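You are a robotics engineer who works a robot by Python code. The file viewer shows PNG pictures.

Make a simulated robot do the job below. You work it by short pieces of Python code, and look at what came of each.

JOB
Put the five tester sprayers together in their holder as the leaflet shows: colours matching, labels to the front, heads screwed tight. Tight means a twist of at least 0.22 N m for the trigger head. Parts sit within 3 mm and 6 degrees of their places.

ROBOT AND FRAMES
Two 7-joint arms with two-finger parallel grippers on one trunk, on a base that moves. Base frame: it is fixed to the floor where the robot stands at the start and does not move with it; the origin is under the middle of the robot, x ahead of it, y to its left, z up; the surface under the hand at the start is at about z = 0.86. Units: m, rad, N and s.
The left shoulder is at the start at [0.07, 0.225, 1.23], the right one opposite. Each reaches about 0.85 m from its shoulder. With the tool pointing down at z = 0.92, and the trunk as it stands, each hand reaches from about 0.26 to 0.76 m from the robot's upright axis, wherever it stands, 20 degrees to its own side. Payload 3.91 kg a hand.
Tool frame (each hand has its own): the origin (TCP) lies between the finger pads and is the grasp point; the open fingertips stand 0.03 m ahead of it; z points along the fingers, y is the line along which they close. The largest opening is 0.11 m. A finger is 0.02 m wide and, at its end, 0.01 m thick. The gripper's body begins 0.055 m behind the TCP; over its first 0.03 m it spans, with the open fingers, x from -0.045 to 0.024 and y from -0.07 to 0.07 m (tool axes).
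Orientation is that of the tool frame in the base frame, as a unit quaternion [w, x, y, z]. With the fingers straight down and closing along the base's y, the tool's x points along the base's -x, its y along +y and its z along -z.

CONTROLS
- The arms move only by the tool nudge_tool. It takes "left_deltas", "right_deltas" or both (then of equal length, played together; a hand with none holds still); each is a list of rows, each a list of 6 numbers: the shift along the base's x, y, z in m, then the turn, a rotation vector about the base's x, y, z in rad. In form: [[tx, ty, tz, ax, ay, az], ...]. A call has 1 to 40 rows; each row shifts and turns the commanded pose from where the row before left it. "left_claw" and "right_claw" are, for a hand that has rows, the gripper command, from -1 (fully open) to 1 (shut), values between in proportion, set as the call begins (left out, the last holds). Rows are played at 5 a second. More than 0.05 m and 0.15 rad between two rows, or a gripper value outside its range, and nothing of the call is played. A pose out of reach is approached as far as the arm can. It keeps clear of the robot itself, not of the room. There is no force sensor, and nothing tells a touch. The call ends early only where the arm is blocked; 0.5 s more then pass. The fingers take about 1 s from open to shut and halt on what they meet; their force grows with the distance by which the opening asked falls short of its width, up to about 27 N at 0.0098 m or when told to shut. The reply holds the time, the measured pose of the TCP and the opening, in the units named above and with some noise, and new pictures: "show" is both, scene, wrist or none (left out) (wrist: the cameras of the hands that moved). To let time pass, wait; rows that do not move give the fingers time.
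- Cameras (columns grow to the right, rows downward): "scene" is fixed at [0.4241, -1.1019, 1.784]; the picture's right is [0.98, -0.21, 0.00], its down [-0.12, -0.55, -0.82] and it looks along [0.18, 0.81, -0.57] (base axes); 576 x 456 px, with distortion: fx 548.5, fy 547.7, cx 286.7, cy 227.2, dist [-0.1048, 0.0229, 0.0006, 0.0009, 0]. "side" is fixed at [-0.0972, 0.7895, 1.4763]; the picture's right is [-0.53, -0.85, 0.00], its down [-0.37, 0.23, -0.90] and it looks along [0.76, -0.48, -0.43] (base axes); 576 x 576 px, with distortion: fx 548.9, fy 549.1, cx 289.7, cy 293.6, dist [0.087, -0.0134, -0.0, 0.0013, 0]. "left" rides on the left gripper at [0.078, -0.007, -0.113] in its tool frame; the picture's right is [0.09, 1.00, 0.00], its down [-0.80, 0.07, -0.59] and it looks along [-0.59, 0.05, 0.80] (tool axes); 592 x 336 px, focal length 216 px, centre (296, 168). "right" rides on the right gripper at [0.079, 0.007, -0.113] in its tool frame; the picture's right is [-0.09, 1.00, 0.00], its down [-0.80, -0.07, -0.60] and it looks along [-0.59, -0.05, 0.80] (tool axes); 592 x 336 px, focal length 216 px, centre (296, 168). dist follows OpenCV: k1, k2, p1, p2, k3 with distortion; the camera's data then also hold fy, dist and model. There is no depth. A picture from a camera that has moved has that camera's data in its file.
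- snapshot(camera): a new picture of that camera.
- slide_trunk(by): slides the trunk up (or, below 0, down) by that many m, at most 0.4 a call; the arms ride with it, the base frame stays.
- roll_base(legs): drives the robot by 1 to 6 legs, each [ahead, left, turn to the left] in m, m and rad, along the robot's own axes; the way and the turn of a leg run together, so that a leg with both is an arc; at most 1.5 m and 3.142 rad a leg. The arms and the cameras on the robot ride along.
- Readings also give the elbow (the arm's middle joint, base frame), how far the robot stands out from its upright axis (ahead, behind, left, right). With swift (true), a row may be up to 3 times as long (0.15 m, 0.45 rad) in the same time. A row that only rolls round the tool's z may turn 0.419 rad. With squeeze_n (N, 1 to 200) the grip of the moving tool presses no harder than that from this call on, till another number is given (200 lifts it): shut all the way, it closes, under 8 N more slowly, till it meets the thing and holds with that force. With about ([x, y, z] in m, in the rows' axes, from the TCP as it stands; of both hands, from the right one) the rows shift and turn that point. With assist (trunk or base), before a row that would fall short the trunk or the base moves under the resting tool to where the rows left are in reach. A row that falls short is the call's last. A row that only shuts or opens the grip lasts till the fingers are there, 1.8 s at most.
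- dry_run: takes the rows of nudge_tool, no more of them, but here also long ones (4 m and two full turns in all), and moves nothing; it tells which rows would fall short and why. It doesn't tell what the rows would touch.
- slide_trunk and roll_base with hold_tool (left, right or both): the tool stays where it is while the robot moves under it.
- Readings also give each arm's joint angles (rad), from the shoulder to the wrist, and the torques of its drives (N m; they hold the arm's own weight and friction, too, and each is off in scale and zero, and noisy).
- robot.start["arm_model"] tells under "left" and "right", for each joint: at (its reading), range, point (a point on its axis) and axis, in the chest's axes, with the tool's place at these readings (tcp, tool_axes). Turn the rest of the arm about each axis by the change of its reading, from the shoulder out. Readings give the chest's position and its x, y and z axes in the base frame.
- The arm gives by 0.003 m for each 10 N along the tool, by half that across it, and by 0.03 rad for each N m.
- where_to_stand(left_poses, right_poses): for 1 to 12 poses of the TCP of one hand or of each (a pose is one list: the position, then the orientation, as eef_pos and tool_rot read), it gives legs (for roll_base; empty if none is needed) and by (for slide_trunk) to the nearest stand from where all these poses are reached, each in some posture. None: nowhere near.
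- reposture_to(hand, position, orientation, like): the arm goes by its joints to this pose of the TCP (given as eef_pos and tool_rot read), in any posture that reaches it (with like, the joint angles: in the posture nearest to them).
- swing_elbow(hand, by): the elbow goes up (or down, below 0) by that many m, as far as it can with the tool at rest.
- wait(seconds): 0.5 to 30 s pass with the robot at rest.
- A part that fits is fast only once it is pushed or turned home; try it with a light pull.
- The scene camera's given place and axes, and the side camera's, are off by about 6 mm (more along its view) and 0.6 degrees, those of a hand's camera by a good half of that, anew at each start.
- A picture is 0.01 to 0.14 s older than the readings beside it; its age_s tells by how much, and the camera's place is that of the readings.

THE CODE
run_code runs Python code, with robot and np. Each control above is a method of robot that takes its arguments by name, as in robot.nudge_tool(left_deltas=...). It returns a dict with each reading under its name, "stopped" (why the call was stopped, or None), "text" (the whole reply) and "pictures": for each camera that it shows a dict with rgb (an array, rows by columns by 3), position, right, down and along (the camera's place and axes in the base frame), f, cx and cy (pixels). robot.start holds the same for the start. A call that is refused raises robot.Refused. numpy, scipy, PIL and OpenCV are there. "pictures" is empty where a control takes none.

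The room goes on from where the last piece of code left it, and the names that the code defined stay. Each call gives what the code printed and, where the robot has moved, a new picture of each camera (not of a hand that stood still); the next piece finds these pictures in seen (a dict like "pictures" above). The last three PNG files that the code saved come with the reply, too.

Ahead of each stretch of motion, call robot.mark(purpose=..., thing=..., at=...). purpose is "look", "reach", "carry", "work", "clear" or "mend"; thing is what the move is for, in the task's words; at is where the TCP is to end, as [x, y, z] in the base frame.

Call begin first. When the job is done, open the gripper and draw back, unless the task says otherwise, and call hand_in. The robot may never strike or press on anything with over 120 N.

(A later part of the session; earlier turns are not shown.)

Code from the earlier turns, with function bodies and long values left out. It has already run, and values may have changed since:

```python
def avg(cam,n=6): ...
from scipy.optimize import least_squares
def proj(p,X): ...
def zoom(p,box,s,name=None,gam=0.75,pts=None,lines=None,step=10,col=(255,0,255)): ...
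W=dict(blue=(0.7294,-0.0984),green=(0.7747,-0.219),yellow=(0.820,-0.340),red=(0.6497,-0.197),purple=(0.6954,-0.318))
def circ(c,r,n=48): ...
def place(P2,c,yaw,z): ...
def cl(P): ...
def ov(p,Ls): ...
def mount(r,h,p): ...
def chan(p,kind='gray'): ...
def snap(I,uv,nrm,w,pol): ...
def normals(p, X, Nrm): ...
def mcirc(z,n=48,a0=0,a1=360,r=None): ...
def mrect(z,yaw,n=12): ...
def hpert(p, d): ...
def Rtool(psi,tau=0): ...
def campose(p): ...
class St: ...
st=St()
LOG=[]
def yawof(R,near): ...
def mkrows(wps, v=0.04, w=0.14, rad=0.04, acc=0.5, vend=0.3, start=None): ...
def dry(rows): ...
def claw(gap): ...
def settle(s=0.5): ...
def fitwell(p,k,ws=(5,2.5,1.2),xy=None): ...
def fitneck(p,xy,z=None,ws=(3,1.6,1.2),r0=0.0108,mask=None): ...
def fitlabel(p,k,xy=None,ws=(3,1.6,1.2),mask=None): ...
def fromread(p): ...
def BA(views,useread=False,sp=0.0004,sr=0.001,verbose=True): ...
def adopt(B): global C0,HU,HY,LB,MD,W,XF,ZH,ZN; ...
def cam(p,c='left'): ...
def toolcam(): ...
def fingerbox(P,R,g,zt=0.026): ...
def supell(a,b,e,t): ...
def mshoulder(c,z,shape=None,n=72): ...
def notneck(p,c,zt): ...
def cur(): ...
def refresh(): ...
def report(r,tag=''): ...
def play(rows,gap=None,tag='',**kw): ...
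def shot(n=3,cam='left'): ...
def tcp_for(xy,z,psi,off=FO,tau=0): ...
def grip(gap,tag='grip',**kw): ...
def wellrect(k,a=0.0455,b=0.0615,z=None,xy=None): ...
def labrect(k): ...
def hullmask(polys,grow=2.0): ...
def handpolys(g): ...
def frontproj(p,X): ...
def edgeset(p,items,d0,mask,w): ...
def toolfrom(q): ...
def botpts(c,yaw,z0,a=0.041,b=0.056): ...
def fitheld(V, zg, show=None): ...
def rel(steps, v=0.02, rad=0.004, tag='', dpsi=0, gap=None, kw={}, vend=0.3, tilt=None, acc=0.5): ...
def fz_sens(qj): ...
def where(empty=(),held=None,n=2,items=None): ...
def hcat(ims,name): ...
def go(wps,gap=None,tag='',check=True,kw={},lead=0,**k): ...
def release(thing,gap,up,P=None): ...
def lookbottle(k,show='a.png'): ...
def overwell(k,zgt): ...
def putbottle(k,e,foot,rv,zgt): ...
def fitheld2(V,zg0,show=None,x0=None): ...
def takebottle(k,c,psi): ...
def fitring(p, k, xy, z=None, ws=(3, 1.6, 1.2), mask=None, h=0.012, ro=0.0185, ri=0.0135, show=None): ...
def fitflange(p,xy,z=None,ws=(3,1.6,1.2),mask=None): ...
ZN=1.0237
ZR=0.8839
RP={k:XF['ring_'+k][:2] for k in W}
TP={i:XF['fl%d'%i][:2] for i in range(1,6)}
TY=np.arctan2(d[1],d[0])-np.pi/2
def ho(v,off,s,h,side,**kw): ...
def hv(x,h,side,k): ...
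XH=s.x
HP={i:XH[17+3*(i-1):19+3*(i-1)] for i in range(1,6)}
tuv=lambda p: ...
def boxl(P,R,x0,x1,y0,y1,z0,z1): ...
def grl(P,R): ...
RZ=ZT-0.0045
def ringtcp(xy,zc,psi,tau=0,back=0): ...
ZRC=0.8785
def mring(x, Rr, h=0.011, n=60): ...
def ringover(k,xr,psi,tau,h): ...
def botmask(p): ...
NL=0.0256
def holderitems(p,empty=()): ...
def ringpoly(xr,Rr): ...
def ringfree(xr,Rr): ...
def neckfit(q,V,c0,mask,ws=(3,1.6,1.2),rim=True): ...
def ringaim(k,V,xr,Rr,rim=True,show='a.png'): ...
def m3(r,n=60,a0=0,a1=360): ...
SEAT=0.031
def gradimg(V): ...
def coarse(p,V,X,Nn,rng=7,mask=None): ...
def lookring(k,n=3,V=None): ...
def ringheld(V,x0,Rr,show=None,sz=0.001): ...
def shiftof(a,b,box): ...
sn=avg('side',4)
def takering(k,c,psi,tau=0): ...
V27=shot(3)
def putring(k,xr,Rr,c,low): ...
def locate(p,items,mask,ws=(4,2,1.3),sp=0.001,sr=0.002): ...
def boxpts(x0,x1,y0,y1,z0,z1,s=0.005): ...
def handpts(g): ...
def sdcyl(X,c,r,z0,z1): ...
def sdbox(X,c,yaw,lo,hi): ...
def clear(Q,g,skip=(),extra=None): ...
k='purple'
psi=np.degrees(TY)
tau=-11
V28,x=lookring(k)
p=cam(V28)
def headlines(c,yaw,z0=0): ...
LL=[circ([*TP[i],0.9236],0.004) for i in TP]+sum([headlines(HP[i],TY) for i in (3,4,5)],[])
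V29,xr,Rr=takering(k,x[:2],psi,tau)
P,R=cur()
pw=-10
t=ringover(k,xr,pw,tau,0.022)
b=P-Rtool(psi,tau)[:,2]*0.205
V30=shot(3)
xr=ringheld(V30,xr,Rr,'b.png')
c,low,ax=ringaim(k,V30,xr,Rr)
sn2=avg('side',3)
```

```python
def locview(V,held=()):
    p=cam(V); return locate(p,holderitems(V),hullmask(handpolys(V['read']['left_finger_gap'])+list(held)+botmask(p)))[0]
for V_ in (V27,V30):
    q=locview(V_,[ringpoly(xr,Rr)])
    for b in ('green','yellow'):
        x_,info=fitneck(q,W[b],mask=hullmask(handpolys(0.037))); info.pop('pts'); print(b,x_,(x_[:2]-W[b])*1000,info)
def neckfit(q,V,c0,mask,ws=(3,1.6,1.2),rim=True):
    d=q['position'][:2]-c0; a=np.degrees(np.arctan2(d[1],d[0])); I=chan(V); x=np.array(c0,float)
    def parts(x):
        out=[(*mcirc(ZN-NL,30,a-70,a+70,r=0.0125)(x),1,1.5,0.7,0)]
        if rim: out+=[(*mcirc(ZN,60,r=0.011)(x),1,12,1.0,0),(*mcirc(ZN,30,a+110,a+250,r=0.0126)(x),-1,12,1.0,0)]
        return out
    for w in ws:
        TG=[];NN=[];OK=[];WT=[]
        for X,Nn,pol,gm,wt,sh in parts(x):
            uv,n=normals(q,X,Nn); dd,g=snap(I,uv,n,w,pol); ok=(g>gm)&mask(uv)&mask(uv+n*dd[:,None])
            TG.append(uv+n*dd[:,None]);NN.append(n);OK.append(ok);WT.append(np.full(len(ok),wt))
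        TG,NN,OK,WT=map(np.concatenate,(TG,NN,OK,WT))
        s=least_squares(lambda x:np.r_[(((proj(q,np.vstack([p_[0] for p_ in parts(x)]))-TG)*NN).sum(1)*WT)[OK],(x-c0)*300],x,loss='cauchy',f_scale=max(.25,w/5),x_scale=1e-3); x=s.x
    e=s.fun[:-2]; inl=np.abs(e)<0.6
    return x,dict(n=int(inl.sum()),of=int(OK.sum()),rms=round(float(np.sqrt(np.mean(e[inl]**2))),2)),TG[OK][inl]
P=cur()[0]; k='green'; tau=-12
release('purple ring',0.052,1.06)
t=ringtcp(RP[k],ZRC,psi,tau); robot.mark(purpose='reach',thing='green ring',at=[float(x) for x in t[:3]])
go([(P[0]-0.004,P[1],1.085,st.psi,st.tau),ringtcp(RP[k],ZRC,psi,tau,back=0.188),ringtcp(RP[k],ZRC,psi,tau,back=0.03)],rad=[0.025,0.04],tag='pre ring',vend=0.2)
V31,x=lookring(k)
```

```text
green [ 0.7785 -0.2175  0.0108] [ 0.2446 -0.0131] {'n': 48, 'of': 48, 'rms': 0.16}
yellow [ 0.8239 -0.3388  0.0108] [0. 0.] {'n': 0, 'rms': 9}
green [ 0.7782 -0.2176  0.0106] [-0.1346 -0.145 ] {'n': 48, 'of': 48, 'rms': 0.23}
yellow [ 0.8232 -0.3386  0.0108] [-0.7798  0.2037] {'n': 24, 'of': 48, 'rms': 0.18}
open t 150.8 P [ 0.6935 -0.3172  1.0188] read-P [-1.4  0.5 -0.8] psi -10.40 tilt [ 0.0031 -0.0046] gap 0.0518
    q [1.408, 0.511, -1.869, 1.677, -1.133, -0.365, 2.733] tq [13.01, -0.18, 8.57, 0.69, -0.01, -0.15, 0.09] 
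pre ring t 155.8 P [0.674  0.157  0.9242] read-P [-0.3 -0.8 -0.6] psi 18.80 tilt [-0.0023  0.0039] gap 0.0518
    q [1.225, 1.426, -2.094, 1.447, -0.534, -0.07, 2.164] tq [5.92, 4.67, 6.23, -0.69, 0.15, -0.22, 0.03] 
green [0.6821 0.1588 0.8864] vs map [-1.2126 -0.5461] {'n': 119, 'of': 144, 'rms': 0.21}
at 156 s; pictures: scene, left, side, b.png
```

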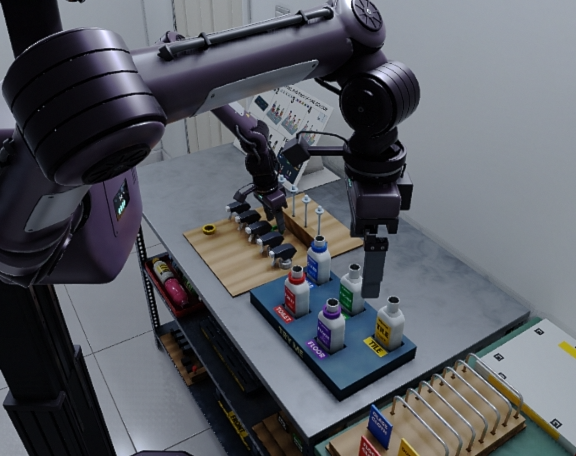

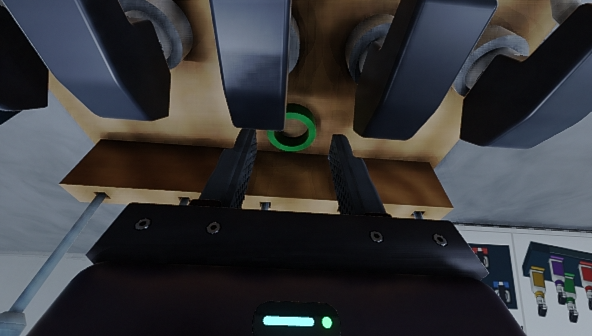

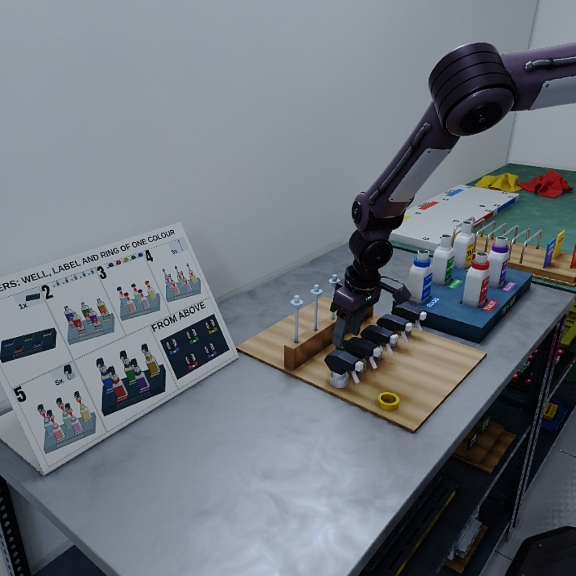

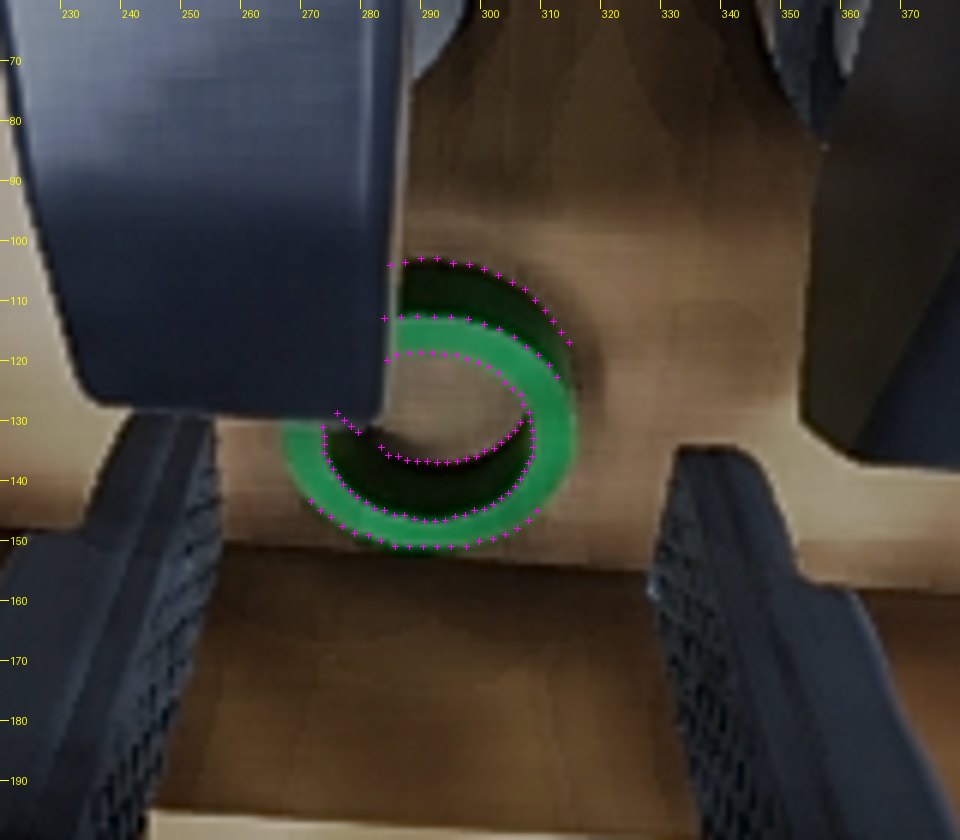

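```python
import inspect
print(k,psi,tau,x,cur()[0], RP, ZRC)
```

```text
green 18.823856952170306 -12 [0.6821 0.1588 0.8864] [0.674  0.157  0.9242] {'blue': array([0.8288, 0.1364]), 'green': array([0.6833, 0.1593]), 'yellow': array([0.4898, 0.207 ]), 'red': array([0.8512, 0.0568]), 'purple': array([0.7091, 0.0686])} 0.8785
at 156 s; pictures: none, as the robot has not moved
```

```python
def takering(k,c,psi,tau=0,dz=0.003):
    t=ringtcp(c,ZRC+dz,psi,tau)
    go([t],tag='down',v=0.009,vend=0.25)
    grip(0,squeeze_n=20)
    V=shot(3); Pa=np.mean([cur()[0],st.r['left_eef_pos'],LOG[-2][1],LOG[-2][0]['left_eef_pos']],0); Ra=Rtool(st.psi,tau)
    Rr=Ra.T@Rtool(st.psi); x0=Ra.T@(np.array([c[0],c[1],ZR])-Pa); print('   expected',x0)
    return V,ringheld(V,x0,Rr,'b.png'),Rr
V,x=lookring('green',3)
print(ringtcp(x[:2],ZRC+0.003,psi,tau), RZ, ZR)
c=(x[:2]+np.array([0.6821,0.1588]))/2
V,xr,Rr=takering('green',c,psi,tau)
```

```text
green [0.6821 0.1588 0.8864] vs map [-1.1917 -0.5418] {'n': 118, 'of': 144, 'rms': 0.2}
(np.float64(0.678835270241222), np.float64(0.156602169583206), np.float64(0.897988747691318), np.float64(18.823856952170306), -12) 0.019 0.8839
down t 157.3 P [0.6768 0.1564 0.9002] read-P [ 2.  -1.2 -2.2] psi 18.81 tilt [ 0.0013 -0.0035] gap 0.0518
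    q [1.157, 1.347, -2.101, 1.368, -0.459, -0.051, 2.196] tq [5.5, 3.86, 5.26, -0.72, 0.31, 0.12, 0.08] 
grip t 159.2 P [0.6789 0.1558 0.901 ] read-P [ 0.2 -0.4 -1.7] psi 18.91 tilt [-0.0018  0.0015] gap 0.0369
    q [1.157, 1.346, -2.1, 1.365, -0.466, -0.045, 2.197] tq [5.18, 4.33, 4.57, -0.91, 0.16, 0.03, -0.01] 
   expected [-0.0011  0.0017  0.0163]
   ring in hand [-0.0007  0.0009  0.0152] {'n': 91, 'of': 144, 'rms': 0.19}
at 159 s; pictures: scene, left, side, b.png
```

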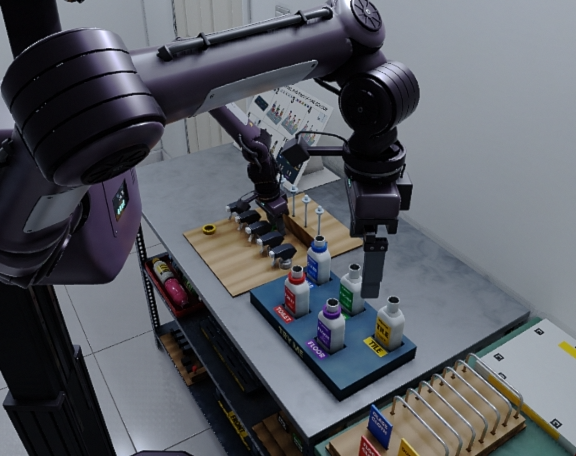

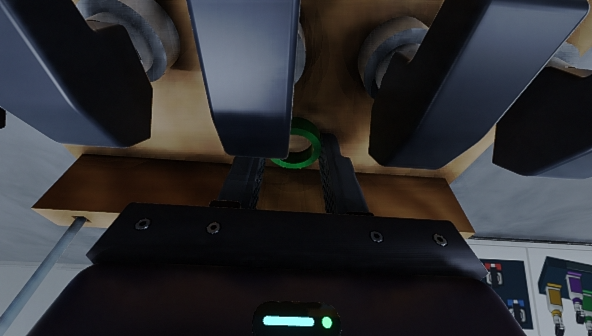

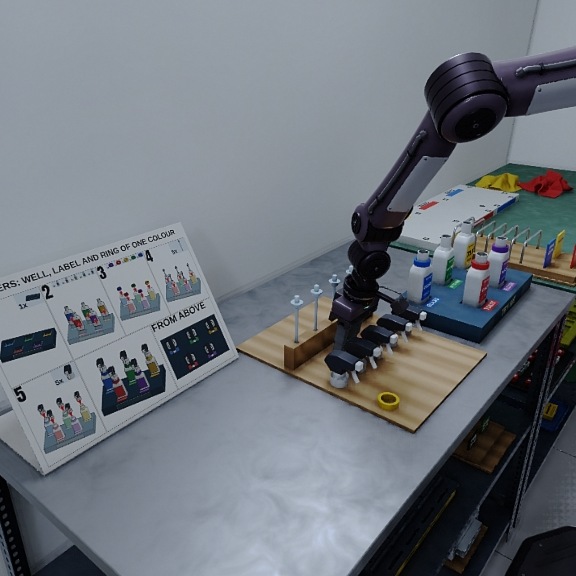

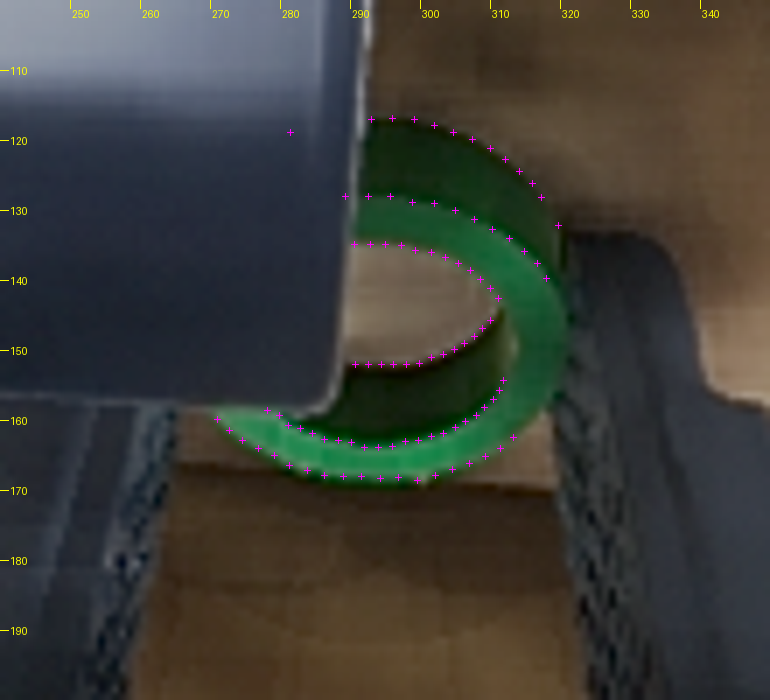

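```python
k='green'
P=cur()[0]; b=P-Rtool(psi,tau)[:,2]*0.205
for pw in (0,-5,-10):
    t=ringover(k,xr,pw,tau,0.022)
    wps=[(*b,psi,tau),(t[0],t[1],t[2]+0.018,pw,tau),t]
    rows,Q=mkrows(wps,rad=[0.04,0.018],acc=0.3)
    print(pw,np.round(t,4),len(rows),dry(rows),clear(Q,0.037))
print(b)
```

```text
0 [  0.7745  -0.2184   1.0724   0.     -12.    ] 18 None {'H2': np.float64(9.6), 'H3': np.float64(9.6), 'T3': np.float64(9.6), 'H4': np.float64(13.2), 'T2': np.float64(20.2), 'rack': np.float64(20.3), 'green': np.float64(23.6)}
-5 [  0.7744  -0.218    1.0724  -5.     -12.    ] 18 None {'H2': np.float64(9.6), 'H3': np.float64(9.6), 'T3': np.float64(9.6), 'H4': np.float64(13.2), 'T2': np.float64(20.2), 'rack': np.float64(20.3), 'green': np.float64(23.6)}
-10 [  0.7744  -0.2177   1.0724 -10.     -12.    ] 18 None {'H2': np.float64(9.6), 'H3': np.float64(9.6), 'T3': np.float64(9.6), 'H4': np.float64(13.2), 'T2': np.float64(20.2), 'rack': np.float64(20.3), 'green': np.float64(23.6)}
[0.6386 0.1421 1.1015]
at 159 s; pictures: scene, side
```

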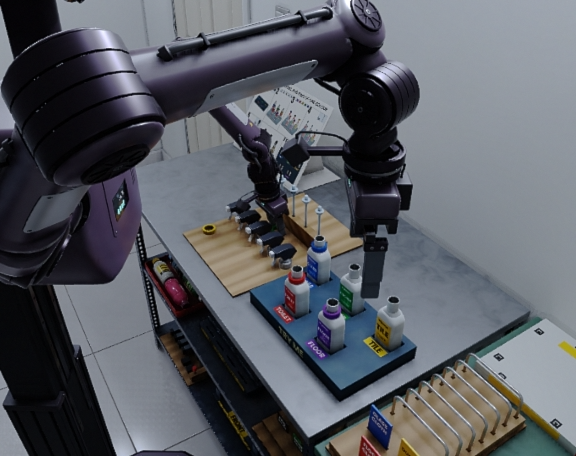

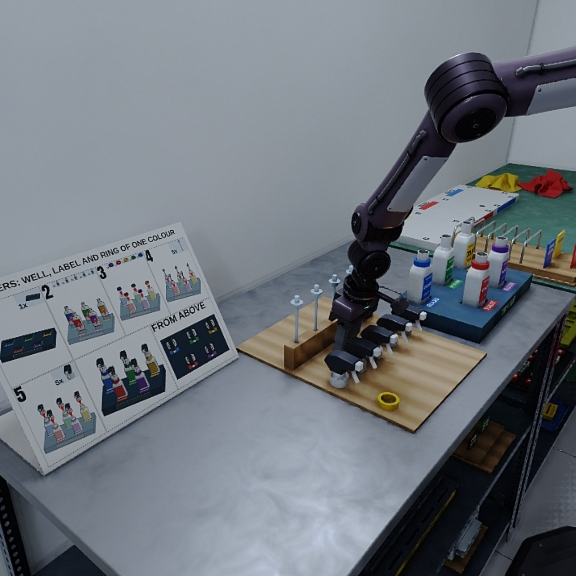

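```python
pw=-5; t=ringover(k,xr,pw,tau,0.022)
robot.mark(purpose='carry',thing='green ring',at=[float(v) for v in ringover(k,xr,pw,tau,-0.005)[:3]])
go([(*b,psi,tau),(t[0],t[1],t[2]+0.018,pw,tau),t],rad=[0.04,0.018],acc=0.3,tag='carry'); settle(0.5)
V=shot(3); xr=ringheld(V,xr,Rr); c,low,ax=ringaim(k,V,xr,Rr)
```

```text
carry t 163.7 P [ 0.7719 -0.2191  1.0699] read-P [ 1.6 -1.4 -0.7] psi -4.82 tilt [ 0.0017 -0.0086] gap 0.0369
    q [1.456, 0.775, -1.724, 1.635, -1.216, -0.283, 2.527] tq [13.17, 0.84, 8.96, 0.22, 0.07, -0.22, 0.01] 
wait t 164.2 P [ 0.7719 -0.2189  1.07  ] read-P [ 1.6 -1.4 -0.8] psi -4.81 tilt [ 0.0016 -0.0086] gap 0.0369
    q [1.456, 0.775, -1.724, 1.635, -1.216, -0.283, 2.527] tq [13.3, 0.97, 8.99, 0.22, 0.08, -0.19, 0.01] 
   ring in hand [-0.001  0.001  0.016] {'n': 136, 'of': 144, 'rms': 0.24}
   located [ 0.7738 -0.2197  1.0698] [ 0.0016 -0.0104 -0.0013] {'n': 148, 'of': 152, 'rms': 0.16, 'd': array([-0.7,  0.8,  1.6, -1.7, -1. ,  0.9])}
   neck [ 0.7786 -0.2174] vs well [0.3598 0.0437] vs last [0.3598 0.0437] {'n': 51, 'of': 51, 'rms': 0.2} 
   ring bottom [ 0.7785 -0.219   1.0424] lean [0.0104 0.0016] to neck mm [0.1326 1.6258] height 18.7
at 164 s; pictures: scene, left, side, a.png
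```

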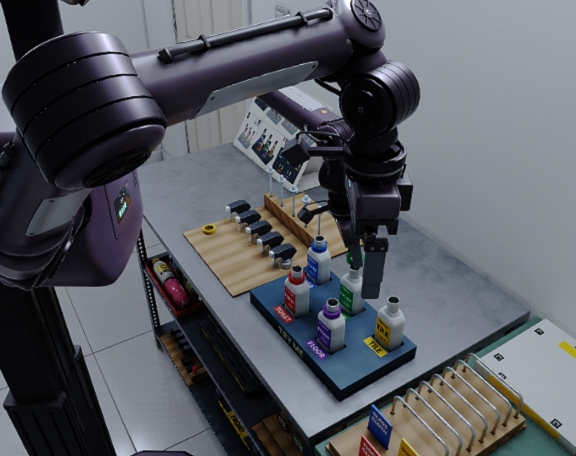

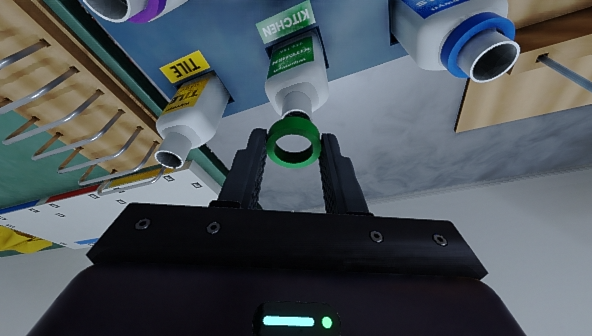

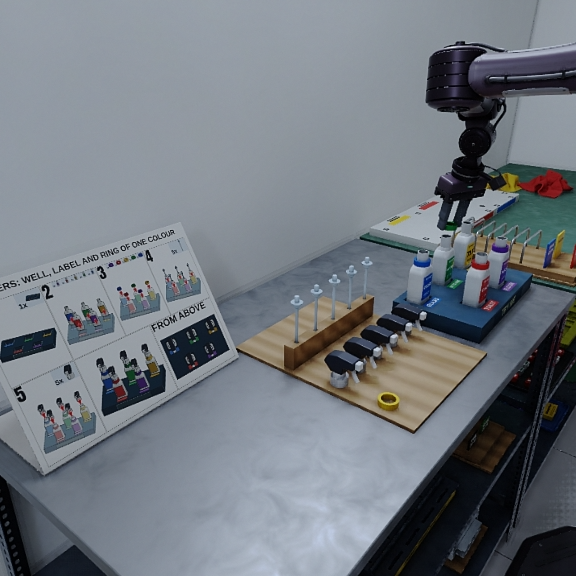

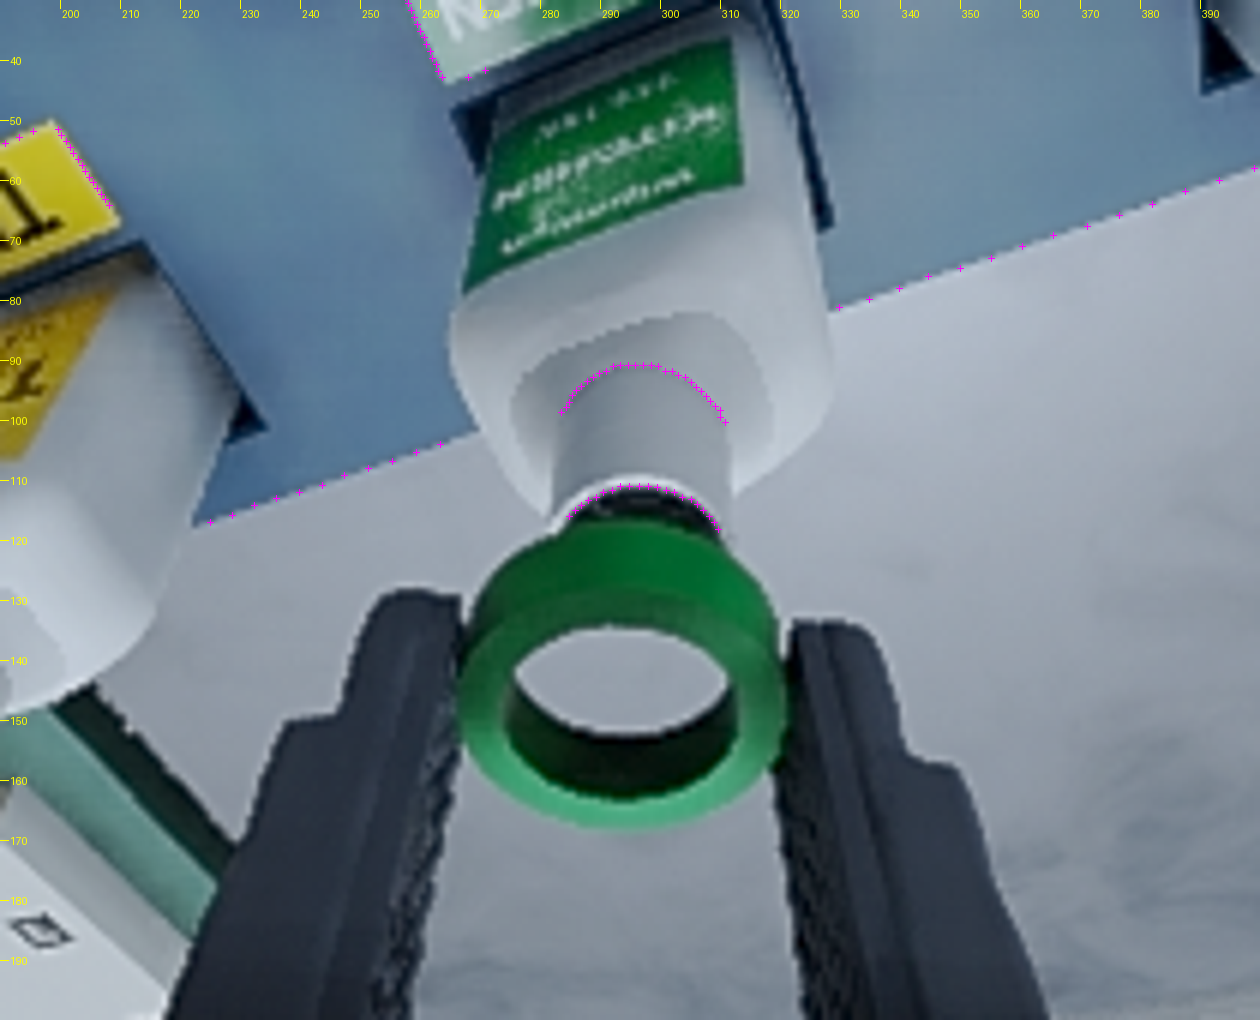

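```python
print(putring(k,xr,Rr,c,low))
```

```text
close t 165.4 P [ 0.7744 -0.2174  1.0535] read-P [-1.  -1.6 -0.6] psi -4.83 tilt [ 0.0008 -0.0093] gap 0.0369
    q [1.426, 0.771, -1.735, 1.609, -1.178, -0.297, 2.503] tq [12.88, 0.83, 8.79, 0.39, 0.18, -0.34, 0.03] 
   located [ 0.7749 -0.2175  1.0534] [ 0.0022 -0.0101 -0.0013] {'n': 141, 'of': 150, 'rms': 0.24, 'd': array([-0.1,  0.2,  0.4, -0.7, -0.1,  1.9])}
   neck [ 0.7789 -0.2174] vs well [ 0.5761 -0.0076] vs last [ 0.2164 -0.0513] {'n': 38, 'of': 52, 'rms': 0.28} 
   ring bottom [ 0.7796 -0.2168  1.026 ] lean [0.0101 0.0022] to neck mm [-0.7023 -0.6439] height 2.3
enter t 167.0 P [ 0.7725 -0.2189  1.0461] read-P [ 2.4 -0.5 -1. ] psi -4.80 tilt [0.0032 0.0008] gap 0.0365
    q [1.41, 0.759, -1.738, 1.59, -1.169, -0.297, 2.496] tq [13.41, 1.24, 9.02, 0.58, 0.1, -0.3, 0.07] 
   located [ 0.7742 -0.2187  1.0449] [ 0.0048 -0.     -0.0009] {'n': 144, 'of': 150, 'rms': 0.22, 'd': array([ 0.2,  0.1,  2. , -0.9,  0.5,  1.8])}
   neck [ 0.7787 -0.2175] vs well [ 0.429 -0.087] vs last [ 0.0692 -0.1307] {'n': 28, 'of': 28, 'rms': 0.14} 
   ring bottom [ 0.7786 -0.2179  1.0175] lean [0.     0.0048] to neck mm [0.1451 0.3957] height -6.2
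   ring in hand [0.0003 0.0007 0.0131] {'n': 86, 'of': 144, 'rms': 0.31}
seat t 168.5 P [ 0.7733 -0.2182  1.0198] read-P [ 1.1 -1.1  1.1] psi -4.76 tilt [ 0.0043 -0.0012] gap 0.0365
    q [1.367, 0.735, -1.768, 1.538, -1.1, -0.312, 2.463] tq [12.21, 0.21, 7.93, 0.07, 0.11, -0.2, -0.01] 
   located [ 0.7744 -0.2188  1.0203] [ 0.0047 -0.0021 -0.0014] {'n': 143, 'of': 143, 'rms': 0.2, 'd': array([-0.5,  0.9,  0.4, -0.9, -0.8,  1.3])}
   neck [ 0.7786 -0.2174] vs well [0.3598 0.0437] vs last [0. 0.] {'n': 0, 'of': 0, 'rms': nan} 
   ring bottom [ 0.7788 -0.218   0.9929] lean [0.0021 0.0047] to neck mm [-0.1689  0.6341] height -30.8
True
at 168 s; pictures: scene, left, side, b.png, a.png
```

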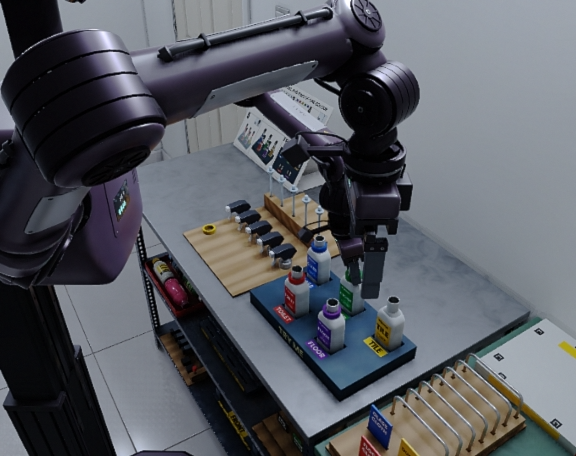

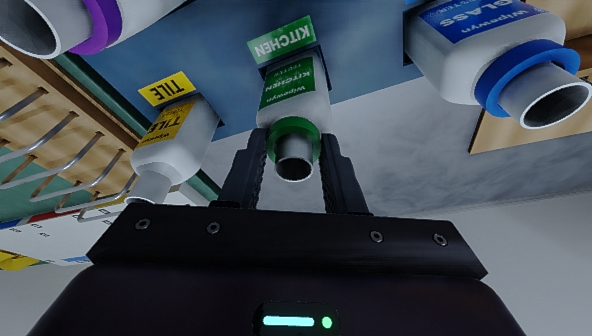

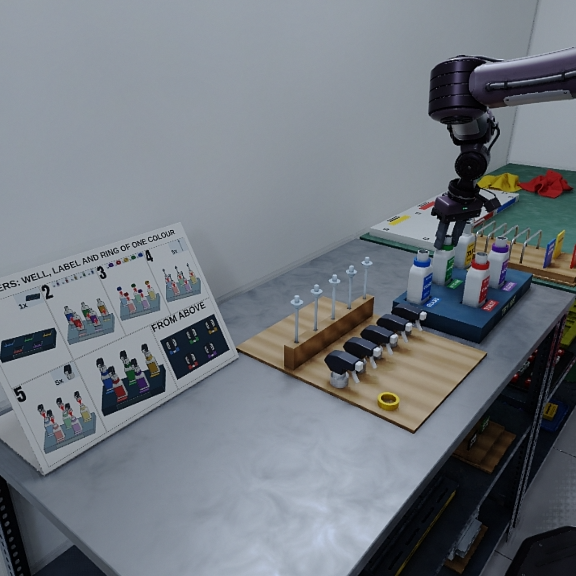

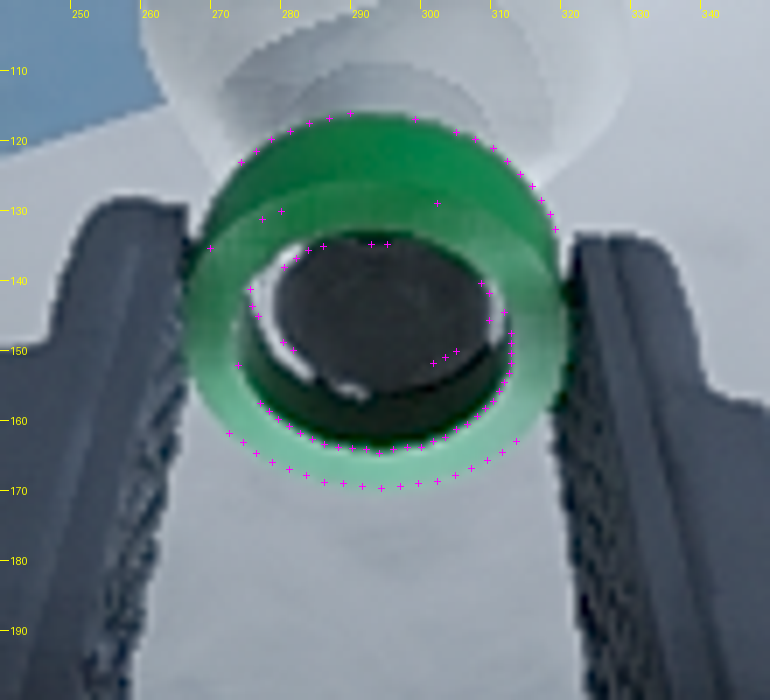

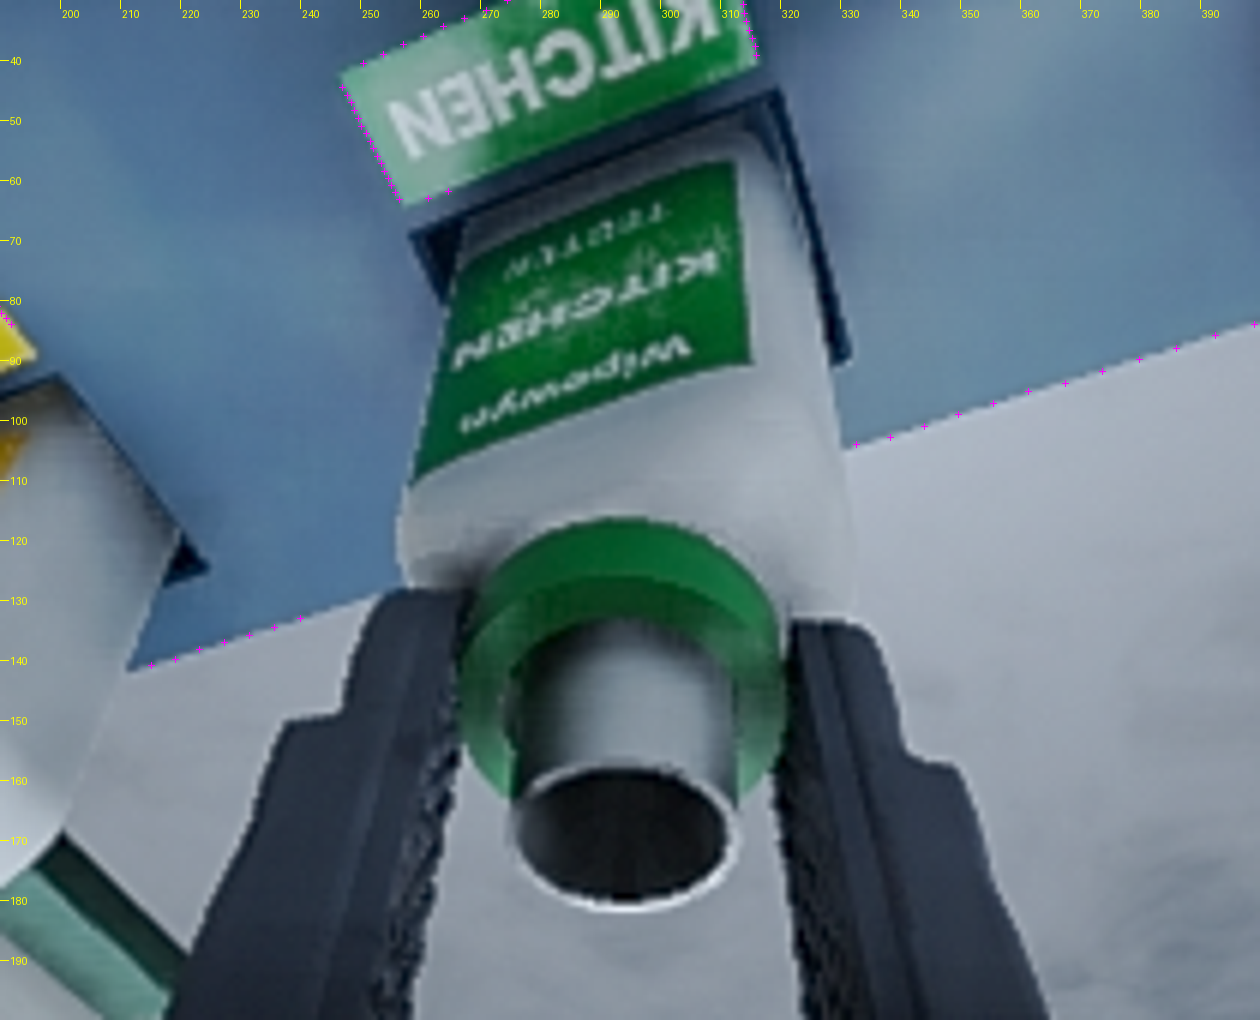

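```python
P=cur()[0]
for psi2,tau2 in ((0,0),(-10,0),(0,-6)):
    t=ringtcp(RP['yellow'],ZRC+0.003,psi2,tau2,back=0.03)
    up=P-Rtool(st.psi,st.tau)[:,2]*0.075
    wps=[(*up,st.psi,st.tau),(0.53,0.10,1.075,psi2,tau2),(t[0],t[1],t[2]+0.05,psi2,tau2),t]
    rows,Q=mkrows(wps,rad=[0.03,0.08,0.04],acc=0.3)
    print(psi2,tau2,np.round(t,4),len(rows),dry(rows),clear(Q,0.052))
    t2=ringover('yellow',[0,0.001,0.0155],-15,tau2,0.022)
    rows2,Q2=mkrows(wps+[(t[0],t[1],1.09,psi2,tau2),(t2[0],t2[1],t2[2]+0.02,-15,tau2),t2,(t2[0],t2[1],t2[2]-0.053,-15,tau2)],v=0.1,w=0.3)
    print('   ',len(rows2),dry(rows2))
```

```text
0 0 [0.4895 0.206  0.9305 0.     0.    ] 19 None {'green': np.float64(0.7)}
    17 None
-10 0 [  0.4893   0.2061   0.9305 -10.       0.    ] 19 None {'green': np.float64(0.7)}
    17 None
0 -6 [ 0.4845  0.206   0.9292  0.     -6.    ] 19 None {'green': np.float64(0.7)}
    17 None
at 168 s; pictures: scene, side
```

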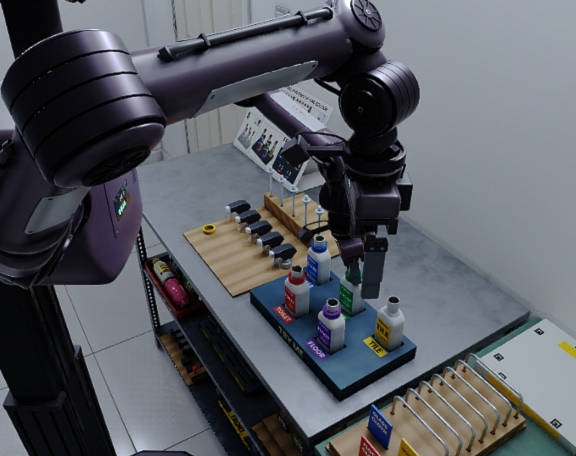

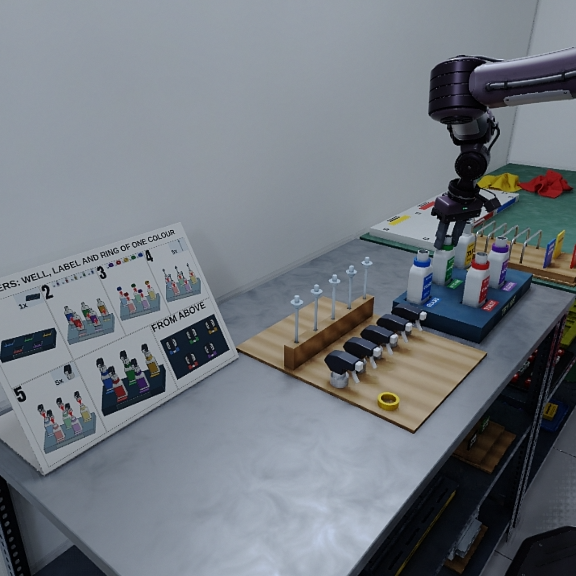

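```python
release('green ring',0.052,1.093)
P=cur()[0]; psi,tau=-10,0; k='yellow'
t=ringtcp(RP[k],ZRC+0.003,psi,tau,back=0.03)
up=P-Rtool(st.psi,st.tau)[:,2]*0.075
robot.mark(purpose='reach',thing='yellow ring',at=[float(v) for v in ringtcp(RP[k],ZRC+0.003,psi,tau)[:3]])
go([(*up,st.psi,st.tau),(0.53,0.10,1.075,psi,tau),(t[0],t[1],t[2]+0.05,psi,tau),t],rad=[0.03,0.08,0.04],acc=0.3,tag='to ring'); settle(0.5)
V,x=lookring(k)
```

```text
open t 169.2 P [ 0.7736 -0.2188  1.0191] read-P [ 1.2  0.4 -0. ] psi -4.88 tilt [0.0052 0.0011] gap 0.0515
    q [1.365, 0.733, -1.768, 1.538, -1.098, -0.312, 2.461] tq [13.3, 1.25, 8.61, 0.76, 0.2, -0.27, 0.08] 
to ring t 174.2 P [0.4872 0.2057 0.929 ] read-P [-0.1 -0.1 -1.1] psi -9.64 tilt [-0.0062 -0.0076] gap 0.0515
    q [1.321, 1.812, -2.311, 1.641, -0.578, 0.005, 1.417] tq [0.63, 3.6, 5.26, -0.45, -0.11, -0.13, -0.05] 
wait t 174.7 P [0.4881 0.2062 0.9284] read-P [ 0.1 -0.5  1.4] psi -9.71 tilt [-0.007  -0.0065] gap 0.0515
    q [1.321, 1.815, -2.307, 1.642, -0.581, 0.005, 1.415] tq [0.81, 3.06, 5.17, -0.49, -0.05, 0.03, 0.01] 
yellow [0.4912 0.207  0.8837] vs map [ 1.4059 -0.0058] {'n': 142, 'of': 144, 'rms': 0.19}
at 175 s; pictures: scene, left, side, b.png
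```

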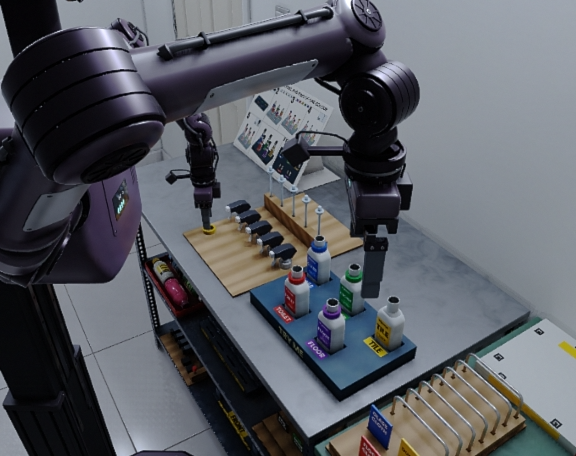

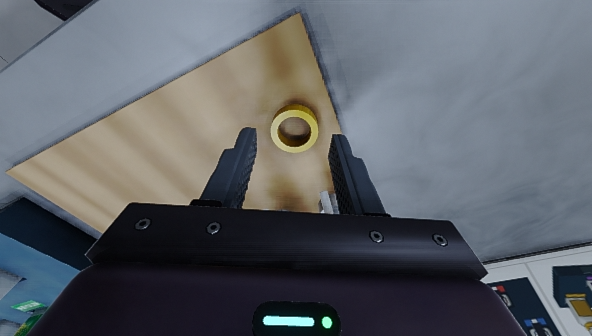

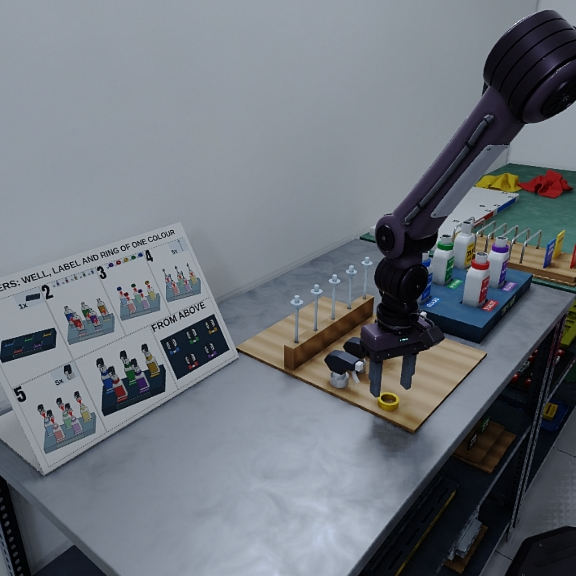

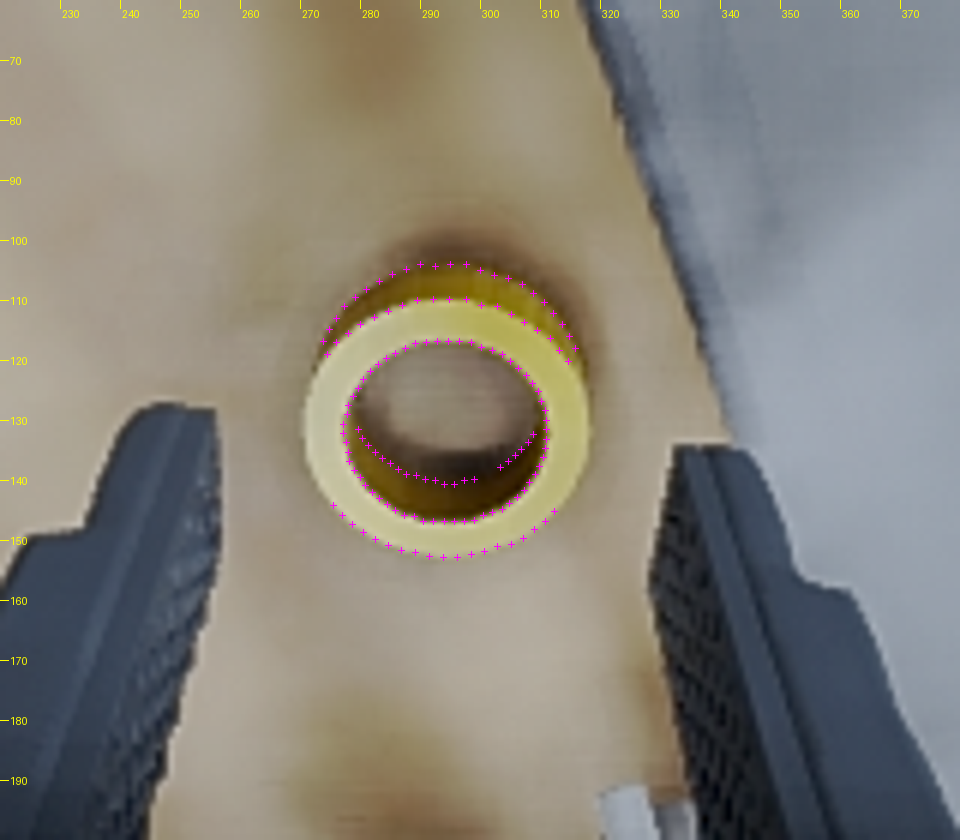

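```python
V,xr,Rr=takering(k,x[:2],psi,tau,dz=0.0022)
g=st.r['left_finger_gap']
if 0.035<g<0.039 and abs(xr[0])<0.004 and 0.012<xr[2]<0.019:
    pw=-15; t=ringover(k,xr,pw,tau,0.022); P=cur()[0]
    wps=[(P[0],P[1],1.02,psi,tau),(0.56,0.06,1.10,psi,tau),(t[0],t[1],t[2]+0.018,pw,tau),t]
    rows,Q=mkrows(wps,rad=[0.06,0.08,0.018],acc=0.3); cc=clear(Q,0.037); print(cc)
    if not cc or min(cc.values())>15:
        robot.mark(purpose='carry',thing='yellow ring',at=[float(v) for v in ringover(k,xr,pw,tau,-0.005)[:3]])
        go(wps,rad=[0.06,0.08,0.018],acc=0.3,tag='carry'); settle(0.5)
        V=shot(3); xr=ringheld(V,xr,Rr); c,low,ax=ringaim(k,V,xr,Rr)
```

```text
down t 176.1 P [0.4901 0.2071 0.9003] read-P [ 1.4 -0.9  1.4] psi -10.27 tilt [0.0027 0.0013] gap 0.0515
    q [1.108, 1.67, -2.248, 1.569, -0.433, 0.044, 1.513] tq [1.63, 6.55, 3.95, -0.72, -0.06, 0.02, 0.01] 
grip t 177.5 P [0.4917 0.2071 0.9008] read-P [ 1.1 -0.3 -0.7] psi -10.22 tilt [-0.0013  0.0063] gap 0.0371
    q [1.108, 1.667, -2.244, 1.566, -0.44, 0.049, 1.515] tq [1.83, 6.06, 4.05, -1.18, -0.16, 0.12, 0.01] 
   expected [0.0004 0.0001 0.0168]
   ring in hand [0.0009 0.0009 0.0164] {'n': 142, 'of': 144, 'rms': 0.18}
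{'H1': np.float64(25.4), 'yellow': np.float64(26.3)}
carry t 183.3 P [ 0.822  -0.3402  1.0759] read-P [ 0.2  0.3 -0.3] psi -15.28 tilt [ 0.0026 -0.0093] gap 0.0362
    q [1.583, 0.166, -1.995, 0.925, -1.229, 0.248, 2.318] tq [16.93, -0.14, 6.22, -2.11, -0.12, 0.11, -0.03] 
wait t 183.8 P [ 0.8222 -0.3405  1.076 ] read-P [ 0.2  0.3 -0.3] psi -15.27 tilt [ 0.003  -0.0091] gap 0.0362
    q [1.583, 0.166, -1.997, 0.923, -1.229, 0.248, 2.316] tq [16.52, 0.23, 6.31, -1.75, -0.06, -0.02, 0.08] 
   ring in hand [0.0008 0.0008 0.0164] {'n': 137, 'of': 144, 'rms': 0.27}
   located [ 0.8217 -0.3399  1.0755] [ 0.0033 -0.0086  0.0002] {'n': 112, 'of': 112, 'rms': 0.16, 'd': array([ 0.5, -0.7, -0. ,  0.6,  0.3, -0.1])}
   neck [ 0.8233 -0.3387] vs well [-0.6752  0.1233] vs last [-0.6752  0.1233] {'n': 46, 'of': 50, 'rms': 0.19} 
   ring bottom [ 0.8213 -0.3388  1.0471] lean [0.0086 0.0033] to neck mm [1.9364 0.1551] height 23.4
at 184 s; pictures: scene, left, side, b.png, a.png
```

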